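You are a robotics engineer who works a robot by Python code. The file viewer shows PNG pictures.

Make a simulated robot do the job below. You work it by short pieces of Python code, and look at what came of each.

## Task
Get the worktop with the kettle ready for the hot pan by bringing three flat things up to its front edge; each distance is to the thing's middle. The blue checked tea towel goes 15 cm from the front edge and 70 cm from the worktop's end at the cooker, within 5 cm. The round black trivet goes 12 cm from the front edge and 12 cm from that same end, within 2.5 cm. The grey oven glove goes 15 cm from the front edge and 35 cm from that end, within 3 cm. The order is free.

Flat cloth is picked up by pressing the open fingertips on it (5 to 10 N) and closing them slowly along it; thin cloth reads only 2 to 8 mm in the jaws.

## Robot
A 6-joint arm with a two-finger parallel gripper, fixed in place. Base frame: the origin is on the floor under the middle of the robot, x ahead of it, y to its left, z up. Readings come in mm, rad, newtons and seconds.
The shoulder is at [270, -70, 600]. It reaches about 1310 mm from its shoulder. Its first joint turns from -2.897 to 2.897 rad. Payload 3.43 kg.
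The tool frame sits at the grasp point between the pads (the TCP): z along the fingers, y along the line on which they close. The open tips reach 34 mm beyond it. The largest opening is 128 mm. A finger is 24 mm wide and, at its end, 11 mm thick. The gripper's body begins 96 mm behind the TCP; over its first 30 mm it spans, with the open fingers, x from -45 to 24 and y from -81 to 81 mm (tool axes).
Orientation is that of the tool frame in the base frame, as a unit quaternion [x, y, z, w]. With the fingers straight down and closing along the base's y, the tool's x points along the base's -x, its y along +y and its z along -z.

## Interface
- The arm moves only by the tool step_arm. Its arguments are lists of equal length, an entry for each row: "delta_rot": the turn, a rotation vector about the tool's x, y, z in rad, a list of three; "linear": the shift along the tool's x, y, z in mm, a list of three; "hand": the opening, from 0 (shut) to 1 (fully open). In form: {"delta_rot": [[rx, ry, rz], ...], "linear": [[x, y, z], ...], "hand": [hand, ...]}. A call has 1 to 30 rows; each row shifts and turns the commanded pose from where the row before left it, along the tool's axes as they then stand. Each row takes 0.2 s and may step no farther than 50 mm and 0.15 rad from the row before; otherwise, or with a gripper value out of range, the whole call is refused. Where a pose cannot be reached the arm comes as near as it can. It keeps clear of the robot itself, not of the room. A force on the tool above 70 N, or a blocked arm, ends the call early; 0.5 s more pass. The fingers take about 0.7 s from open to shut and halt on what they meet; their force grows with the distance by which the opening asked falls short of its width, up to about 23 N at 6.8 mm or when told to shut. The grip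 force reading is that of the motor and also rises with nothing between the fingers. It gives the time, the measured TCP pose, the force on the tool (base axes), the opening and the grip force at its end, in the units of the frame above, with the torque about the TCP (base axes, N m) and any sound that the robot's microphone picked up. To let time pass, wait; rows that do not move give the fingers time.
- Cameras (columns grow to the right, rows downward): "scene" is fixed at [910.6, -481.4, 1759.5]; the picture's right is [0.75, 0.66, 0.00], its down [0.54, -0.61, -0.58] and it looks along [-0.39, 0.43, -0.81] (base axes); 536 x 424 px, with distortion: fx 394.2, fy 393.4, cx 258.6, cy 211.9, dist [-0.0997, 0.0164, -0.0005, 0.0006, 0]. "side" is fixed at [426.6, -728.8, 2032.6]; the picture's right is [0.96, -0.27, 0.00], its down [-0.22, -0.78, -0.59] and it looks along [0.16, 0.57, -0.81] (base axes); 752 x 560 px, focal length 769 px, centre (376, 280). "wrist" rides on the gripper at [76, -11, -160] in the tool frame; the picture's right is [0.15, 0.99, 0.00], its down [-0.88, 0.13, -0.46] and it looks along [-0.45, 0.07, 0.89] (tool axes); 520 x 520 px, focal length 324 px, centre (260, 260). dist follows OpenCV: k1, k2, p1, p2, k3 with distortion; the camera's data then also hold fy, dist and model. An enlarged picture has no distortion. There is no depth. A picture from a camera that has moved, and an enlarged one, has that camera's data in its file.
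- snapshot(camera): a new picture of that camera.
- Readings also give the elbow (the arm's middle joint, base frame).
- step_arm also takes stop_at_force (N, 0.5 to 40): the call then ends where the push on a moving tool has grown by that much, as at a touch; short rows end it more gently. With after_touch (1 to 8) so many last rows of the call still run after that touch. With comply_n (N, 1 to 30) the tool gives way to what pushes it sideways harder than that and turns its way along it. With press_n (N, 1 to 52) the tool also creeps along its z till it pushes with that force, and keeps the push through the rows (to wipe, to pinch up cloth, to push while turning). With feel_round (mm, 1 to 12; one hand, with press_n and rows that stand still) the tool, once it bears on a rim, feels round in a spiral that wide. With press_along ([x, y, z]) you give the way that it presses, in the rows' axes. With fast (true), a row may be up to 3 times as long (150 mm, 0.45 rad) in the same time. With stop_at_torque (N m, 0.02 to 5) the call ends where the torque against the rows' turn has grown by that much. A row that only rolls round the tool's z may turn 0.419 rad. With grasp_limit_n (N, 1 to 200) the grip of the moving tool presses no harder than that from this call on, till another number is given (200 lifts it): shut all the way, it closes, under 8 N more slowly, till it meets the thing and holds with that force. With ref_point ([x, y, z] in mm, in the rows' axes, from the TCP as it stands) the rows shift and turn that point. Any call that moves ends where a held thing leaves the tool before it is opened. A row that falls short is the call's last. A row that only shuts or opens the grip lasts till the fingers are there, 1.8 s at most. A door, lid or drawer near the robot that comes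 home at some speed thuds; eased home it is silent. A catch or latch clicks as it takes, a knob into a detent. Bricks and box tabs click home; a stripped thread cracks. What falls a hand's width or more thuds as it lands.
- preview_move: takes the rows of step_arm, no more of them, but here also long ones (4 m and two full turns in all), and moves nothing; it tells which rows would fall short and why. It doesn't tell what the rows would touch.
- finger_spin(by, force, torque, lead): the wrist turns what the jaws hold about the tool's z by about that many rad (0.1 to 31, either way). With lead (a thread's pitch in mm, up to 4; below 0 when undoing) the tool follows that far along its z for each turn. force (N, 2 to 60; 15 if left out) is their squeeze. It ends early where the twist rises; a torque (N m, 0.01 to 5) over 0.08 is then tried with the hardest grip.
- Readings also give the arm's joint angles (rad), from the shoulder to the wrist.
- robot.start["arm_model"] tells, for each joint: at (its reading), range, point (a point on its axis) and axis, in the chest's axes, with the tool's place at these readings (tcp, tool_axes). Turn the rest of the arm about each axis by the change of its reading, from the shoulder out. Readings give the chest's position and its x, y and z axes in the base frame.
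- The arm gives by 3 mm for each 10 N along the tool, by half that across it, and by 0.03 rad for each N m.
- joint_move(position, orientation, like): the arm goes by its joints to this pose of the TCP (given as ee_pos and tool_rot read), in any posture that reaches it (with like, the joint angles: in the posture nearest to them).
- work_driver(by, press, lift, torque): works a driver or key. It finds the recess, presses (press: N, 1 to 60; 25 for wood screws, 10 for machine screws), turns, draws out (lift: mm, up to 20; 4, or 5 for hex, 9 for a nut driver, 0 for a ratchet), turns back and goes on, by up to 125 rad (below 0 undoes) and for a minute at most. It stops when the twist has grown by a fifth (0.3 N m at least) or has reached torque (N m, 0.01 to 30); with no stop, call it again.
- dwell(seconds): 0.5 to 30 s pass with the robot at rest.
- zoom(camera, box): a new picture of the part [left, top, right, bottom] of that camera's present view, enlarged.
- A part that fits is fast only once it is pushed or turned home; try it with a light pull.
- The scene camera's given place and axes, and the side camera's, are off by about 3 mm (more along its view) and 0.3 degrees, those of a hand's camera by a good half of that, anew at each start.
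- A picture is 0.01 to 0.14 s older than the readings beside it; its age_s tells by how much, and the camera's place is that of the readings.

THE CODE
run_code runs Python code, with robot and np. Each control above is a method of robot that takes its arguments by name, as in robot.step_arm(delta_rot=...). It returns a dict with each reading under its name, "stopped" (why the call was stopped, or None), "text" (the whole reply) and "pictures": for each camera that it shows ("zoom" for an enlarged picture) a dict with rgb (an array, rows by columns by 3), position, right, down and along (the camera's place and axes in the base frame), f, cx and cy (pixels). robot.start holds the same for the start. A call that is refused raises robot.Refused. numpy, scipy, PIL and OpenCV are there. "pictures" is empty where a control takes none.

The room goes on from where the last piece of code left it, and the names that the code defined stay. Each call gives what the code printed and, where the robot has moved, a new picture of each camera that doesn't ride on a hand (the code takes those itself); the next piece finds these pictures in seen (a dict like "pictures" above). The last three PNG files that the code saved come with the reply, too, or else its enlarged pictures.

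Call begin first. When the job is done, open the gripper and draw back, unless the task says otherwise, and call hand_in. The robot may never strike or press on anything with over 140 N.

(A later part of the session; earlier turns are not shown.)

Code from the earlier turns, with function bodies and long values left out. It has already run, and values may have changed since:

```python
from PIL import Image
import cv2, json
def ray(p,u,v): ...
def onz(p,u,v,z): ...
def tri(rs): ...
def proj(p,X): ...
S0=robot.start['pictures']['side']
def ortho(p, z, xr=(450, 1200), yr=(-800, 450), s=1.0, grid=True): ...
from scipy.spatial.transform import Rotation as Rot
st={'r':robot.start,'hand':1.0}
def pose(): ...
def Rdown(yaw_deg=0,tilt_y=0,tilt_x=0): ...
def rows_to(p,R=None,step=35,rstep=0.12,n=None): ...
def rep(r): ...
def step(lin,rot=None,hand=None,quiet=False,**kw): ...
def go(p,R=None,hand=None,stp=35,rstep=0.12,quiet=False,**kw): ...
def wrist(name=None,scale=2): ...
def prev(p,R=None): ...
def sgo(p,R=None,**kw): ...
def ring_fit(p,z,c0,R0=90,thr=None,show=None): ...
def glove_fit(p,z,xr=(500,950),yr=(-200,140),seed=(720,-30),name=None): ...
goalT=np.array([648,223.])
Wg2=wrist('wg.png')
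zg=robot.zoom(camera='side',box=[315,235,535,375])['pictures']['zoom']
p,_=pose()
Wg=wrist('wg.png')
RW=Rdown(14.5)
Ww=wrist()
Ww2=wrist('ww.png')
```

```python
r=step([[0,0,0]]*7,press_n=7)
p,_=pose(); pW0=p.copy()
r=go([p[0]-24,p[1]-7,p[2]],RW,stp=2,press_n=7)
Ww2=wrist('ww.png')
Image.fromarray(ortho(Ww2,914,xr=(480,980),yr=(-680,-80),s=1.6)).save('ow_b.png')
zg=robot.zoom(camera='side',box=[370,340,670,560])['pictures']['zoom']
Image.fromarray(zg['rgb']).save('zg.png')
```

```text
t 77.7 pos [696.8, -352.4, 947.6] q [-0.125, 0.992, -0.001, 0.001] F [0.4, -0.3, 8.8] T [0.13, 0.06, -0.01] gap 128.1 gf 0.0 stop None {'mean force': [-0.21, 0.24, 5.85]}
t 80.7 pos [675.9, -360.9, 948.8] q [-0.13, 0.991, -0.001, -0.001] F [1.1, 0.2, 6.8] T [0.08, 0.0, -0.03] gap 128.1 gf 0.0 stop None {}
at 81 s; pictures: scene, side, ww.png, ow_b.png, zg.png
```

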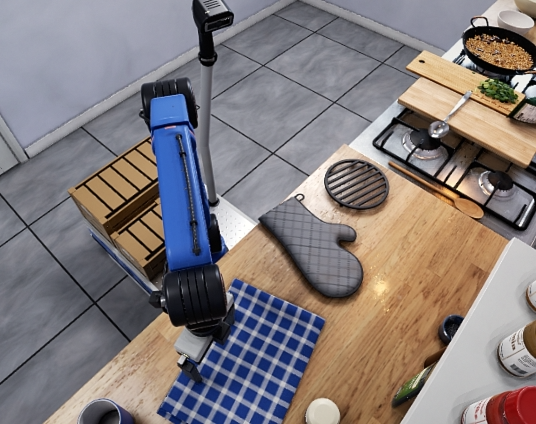

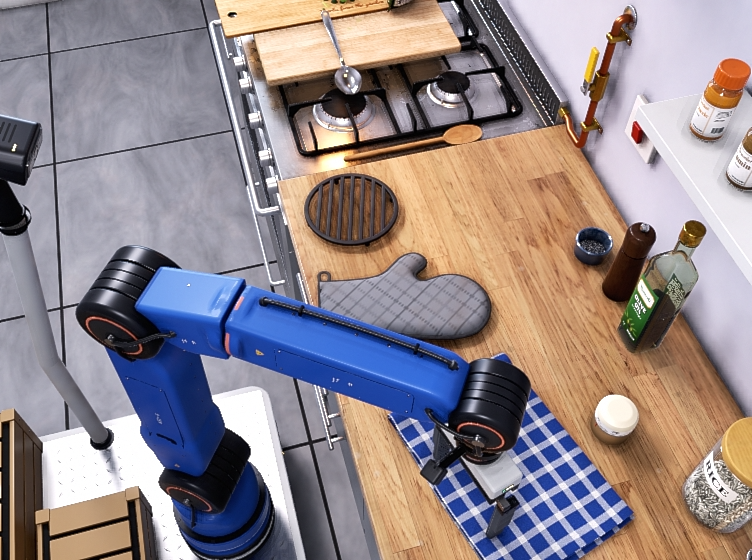

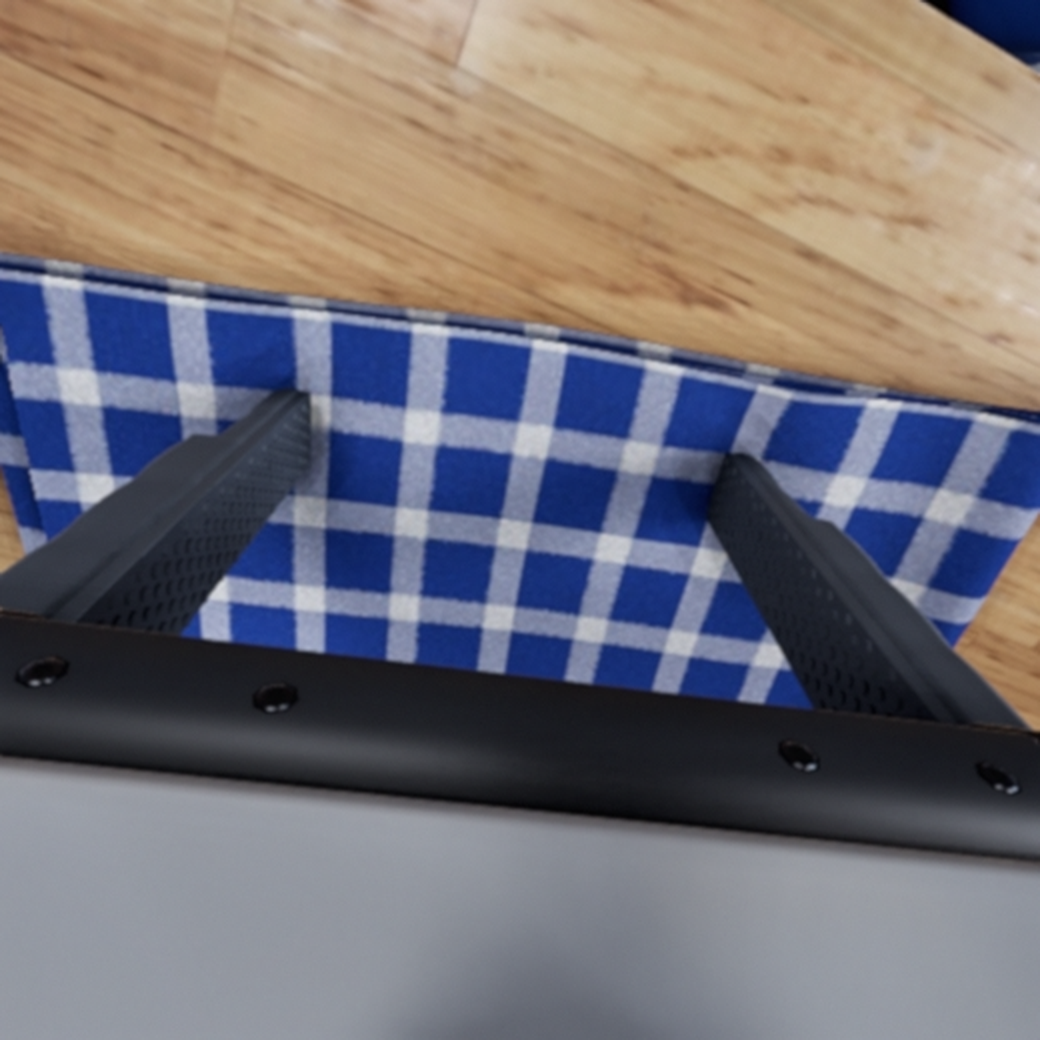

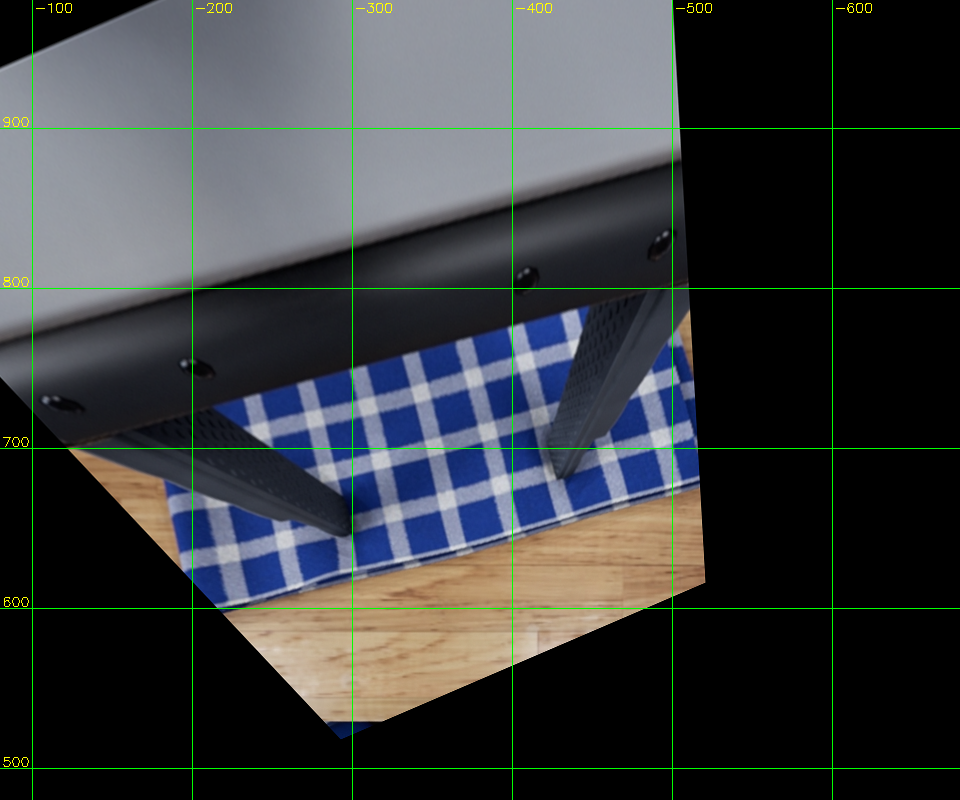

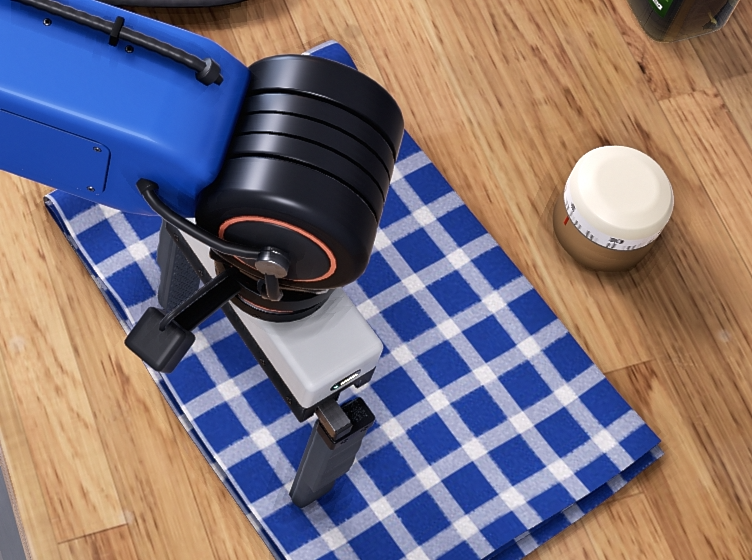

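```python
p,_=pose()
r=go([599.5,-368,p[2]],Rdown(6.5),stp=2.7,press_n=7)
p,_=pose()
go([p[0],p[1],p[2]+30],stp=5)
sgo([660,-355,1130],Rdown(0),stp=25)
Ww=wrist('ww.png')
Image.fromarray(ortho(Ww,914,xr=(480,980),yr=(-680,-80),s=1.6)).save('ow_a.png')
```

```text
t 86.8 pos [599.1, -366.7, 949.2] q [-0.053, 0.999, -0.002, -0.001] F [2.7, 0.8, 8.1] T [0.14, 0.02, -0.02] gap 128.0 gf 0.0 stop None {}
t 88.5 pos [599.0, -366.1, 976.0] q [-0.053, 0.999, -0.001, -0.001] F [0.3, 0.8, -0.2] T [0.02, 0.03, -0.01] gap 128.1 gf 0.1 stop None {}
[660, -355, 1130] every row is in reach
t 90.3 pos [659.4, -352.3, 1130.5] q [-0.005, 1.0, -0.001, 0.001] F [0.4, 0.4, 0.9] T [-0.03, 0.0, -0.02] gap 128.1 gf 0.1 stop None {}
at 90 s; pictures: scene, side, ww.png, ow_a.png
```

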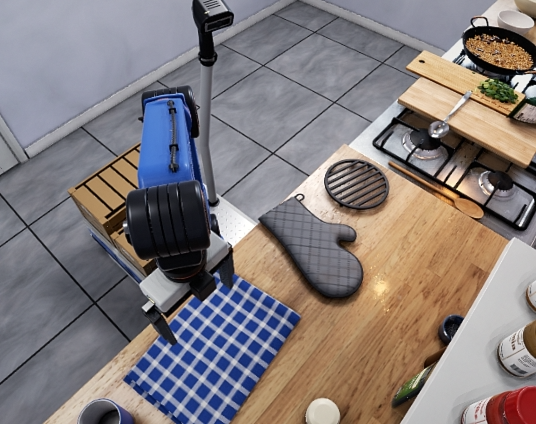

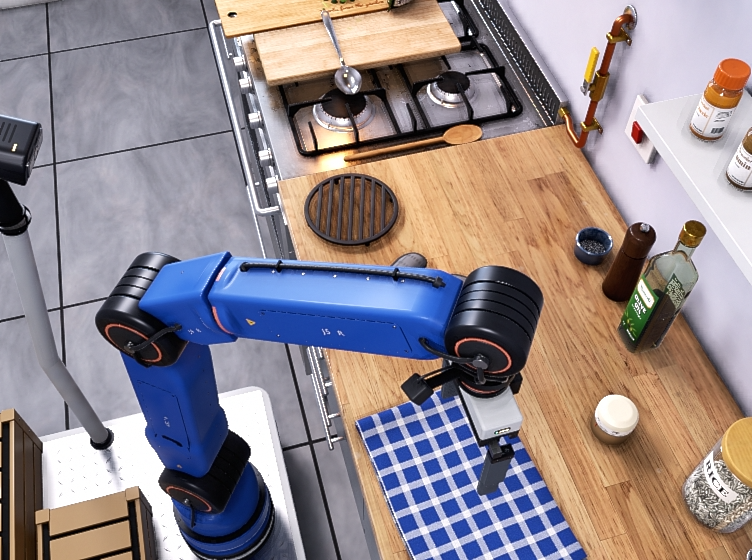

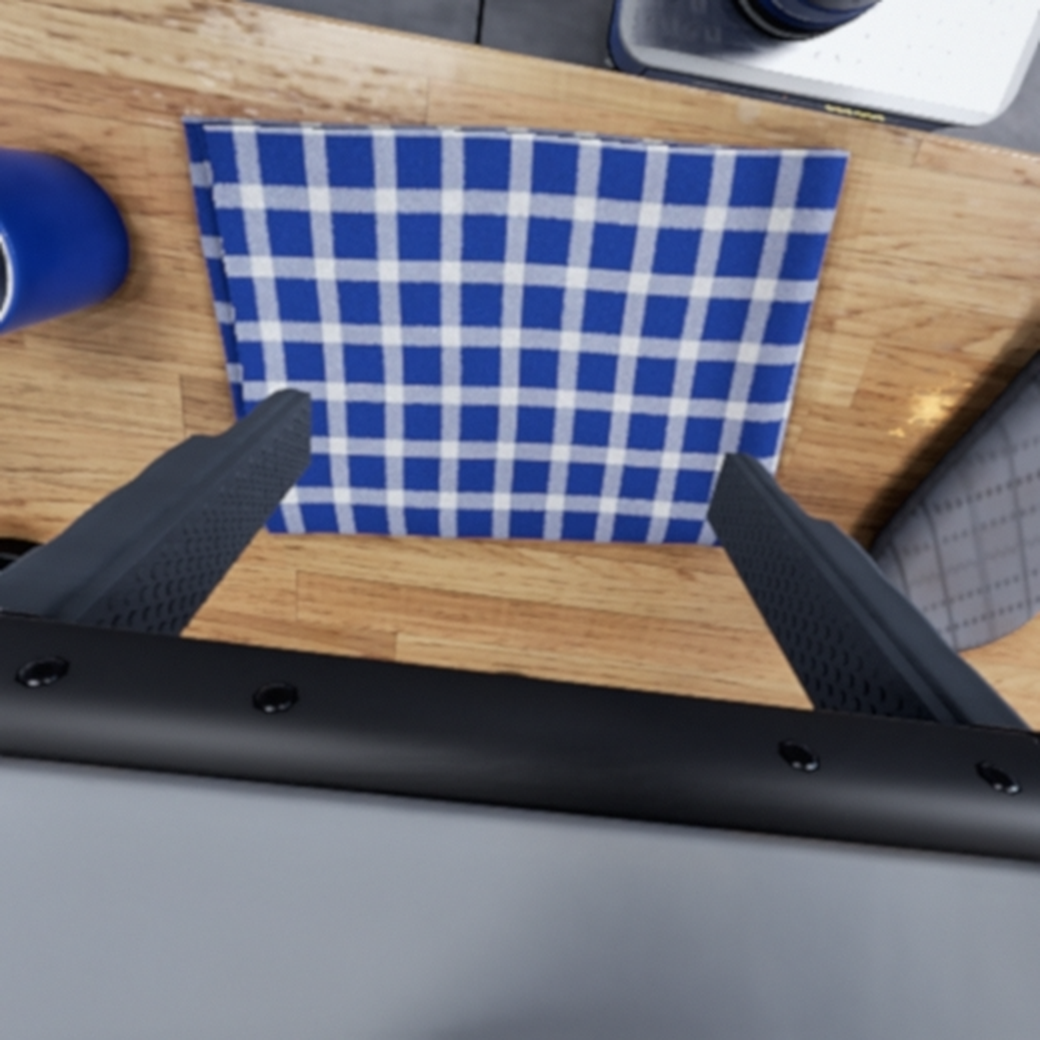

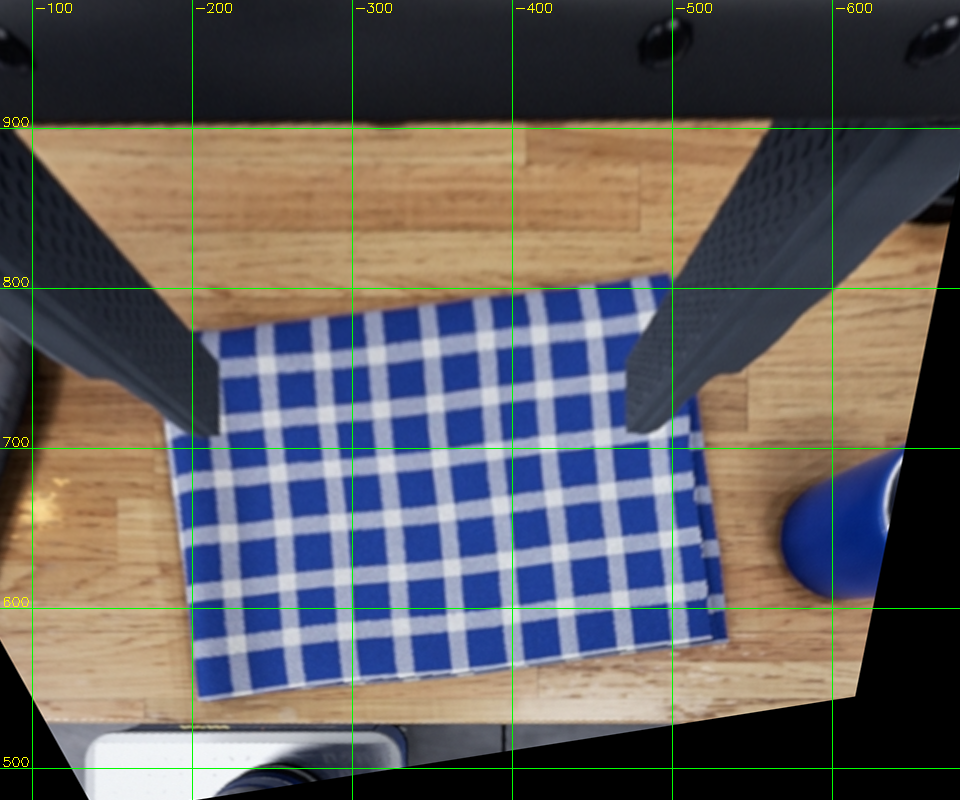

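```python
Rk=Rot.from_euler('z',-45,degrees=True)*Rdown(0,-40)
sgo([680,-350,1170],Rk)
Wk=wrist('wk.png',1)
sgo([660,-330,1130],Rdown())
sgo([690,-10,1130],Rdown())
sgo([650,230,1130],Rdown())
Wf=wrist(); print('trivet (wrist)',ring_fit(Wf,926,goalT))
sgo([445,371,1145],Rdown())
r=robot.dwell(seconds=3); st['r']=r; rep(r)
S1=robot.snapshot(camera='side')['pictures']['side']; C1=robot.snapshot(camera='scene')['pictures']['scene']
print('trivet',ring_fit(S1,926,goalT),ring_fit(C1,926,goalT))
print('glove',glove_fit(S1,920,xr=(527,900),yr=(-115,105),seed=(680,-10)))
o=ortho(C1,913,xr=(470,1000),yr=(-700,420),s=1.1,grid=False)
for g,t in (((648,223),25),((678,-7),30),((678,-357),50)):
    cv2.circle(o,(int((420-g[1])*1.1),int((1000-g[0])*1.1)),int(t*1.1),(255,0,0),2)
Image.fromarray(o).save('final.png')
dif=np.abs(S1['rgb'].astype(int)-S0['rgb'].astype(int)).clip(0,127).astype(np.uint8)*2
Image.fromarray(dif).save('dif.png')
```

```text
[680, -350, 1170] every row is in reach
t 93.1 pos [679.8, -352.5, 1169.4] q [0.36, 0.867, -0.132, 0.318] F [0.2, 0.8, -0.1] T [0.01, -0.01, -0.03] gap 128.1 gf 0.1 stop None {}
[660, -330, 1130] every row is in reach
t 95.4 pos [660.3, -330.6, 1129.7] q [0.002, 1.0, 0.004, -0.002] F [-0.3, -0.3, 0.2] T [0.05, -0.02, 0.02] gap 128.1 gf 0.1 stop None {}
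[690, -10, 1130] every row is in reach
t 97.9 pos [688.7, -9.4, 1129.3] q [0.002, 1.0, -0.002, 0.0] F [-0.9, -0.8, 0.2] T [-0.01, -0.03, -0.02] gap 128.1 gf 0.0 stop None {}
[650, 230, 1130] every row is in reach
t 100.6 pos [651.3, 230.8, 1129.1] q [-0.001, 1.0, -0.004, -0.001] F [0.0, 0.5, 0.0] T [0.01, 0.04, -0.05] gap 128.1 gf 0.0 stop None {}
trivet (wrist) (array([649.2, 221. ,  89.7]), 120, 0.13)
[445, 371, 1145] every row is in reach
t 102.7 pos [443.5, 371.0, 1144.2] q [0.0, 1.0, 0.0, 0.003] F [0.5, 0.2, -0.7] T [-0.02, 0.05, 0.01] gap 128.1 gf 0.0 stop None {}
t 105.7 pos [443.3, 369.9, 1143.4] q [-0.001, 1.0, 0.003, 0.0] F [-0.3, -0.1, -0.1] T [0.02, 0.01, 0.01] gap 128.1 gf 0.2 stop None {'mean force': [-0.11, -0.07, -0.13]}
trivet (array([645.4, 221.6,  91. ]), 120, 0.58) (array([652.2, 216.8,  90.7]), 120, 0.56)
glove {'centroid': (np.float64(677.5), np.float64(-12.4)), 'bbox': (np.float64(527.5), np.float64(825.0), np.float64(-106.0), np.float64(90.0)), 'bc': (np.float64(676.25), np.float64(-8.0)), 'rect': ((683.795166015625, 5.500526428222656), (185.0695343017578, 301.1270751953125), 74.75733947753906)}
at 106 s; pictures: scene, side, wk.png, final.png, dif.png
```

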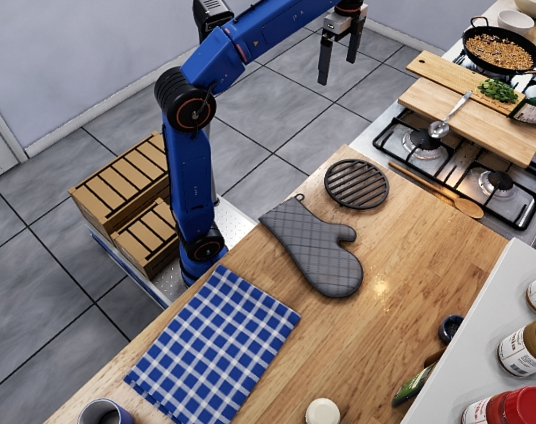

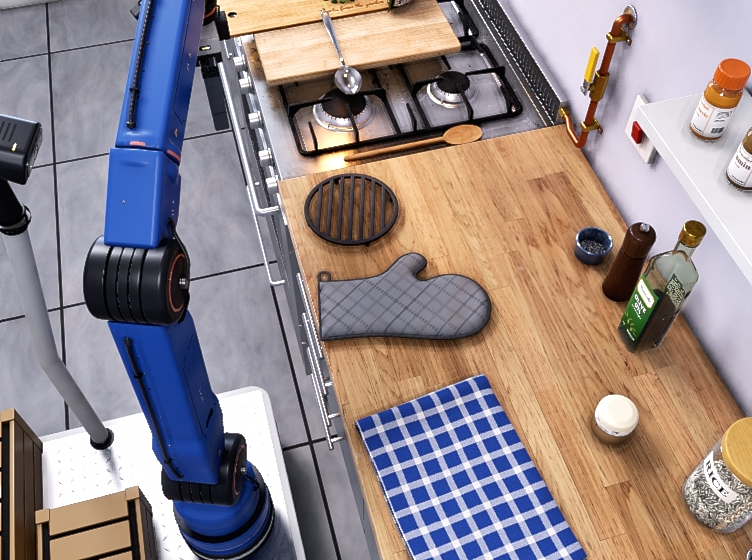

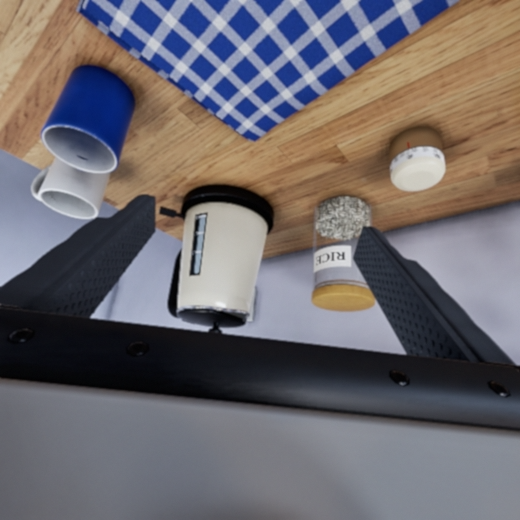

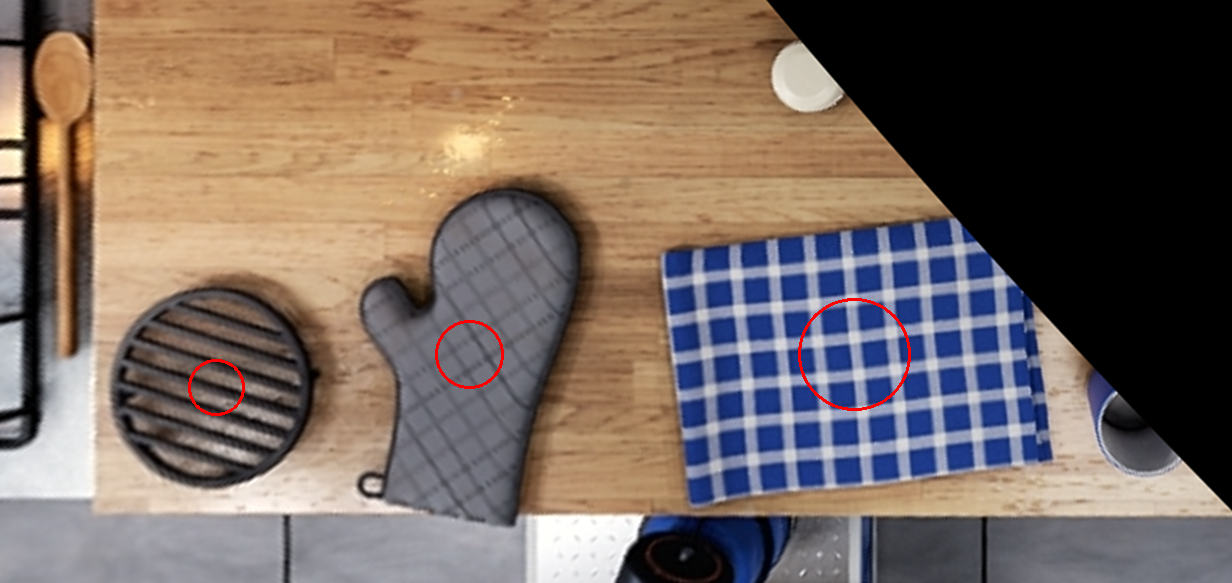

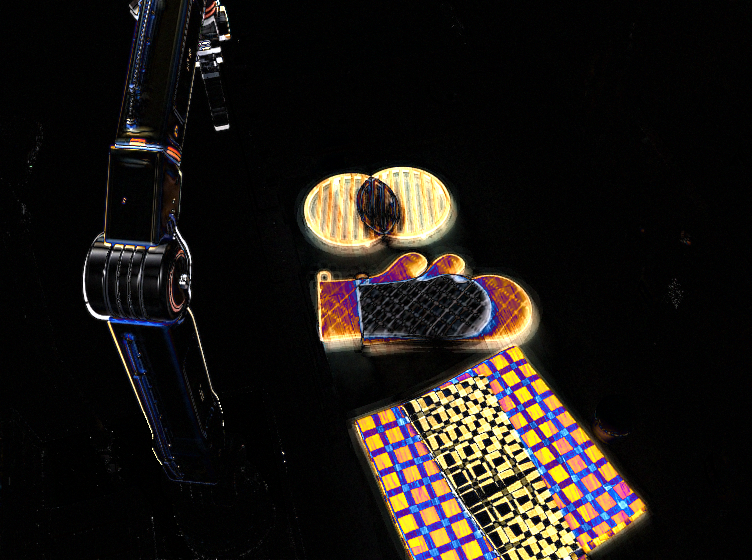

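Request:
hand_in()

```text
Handed in.
```

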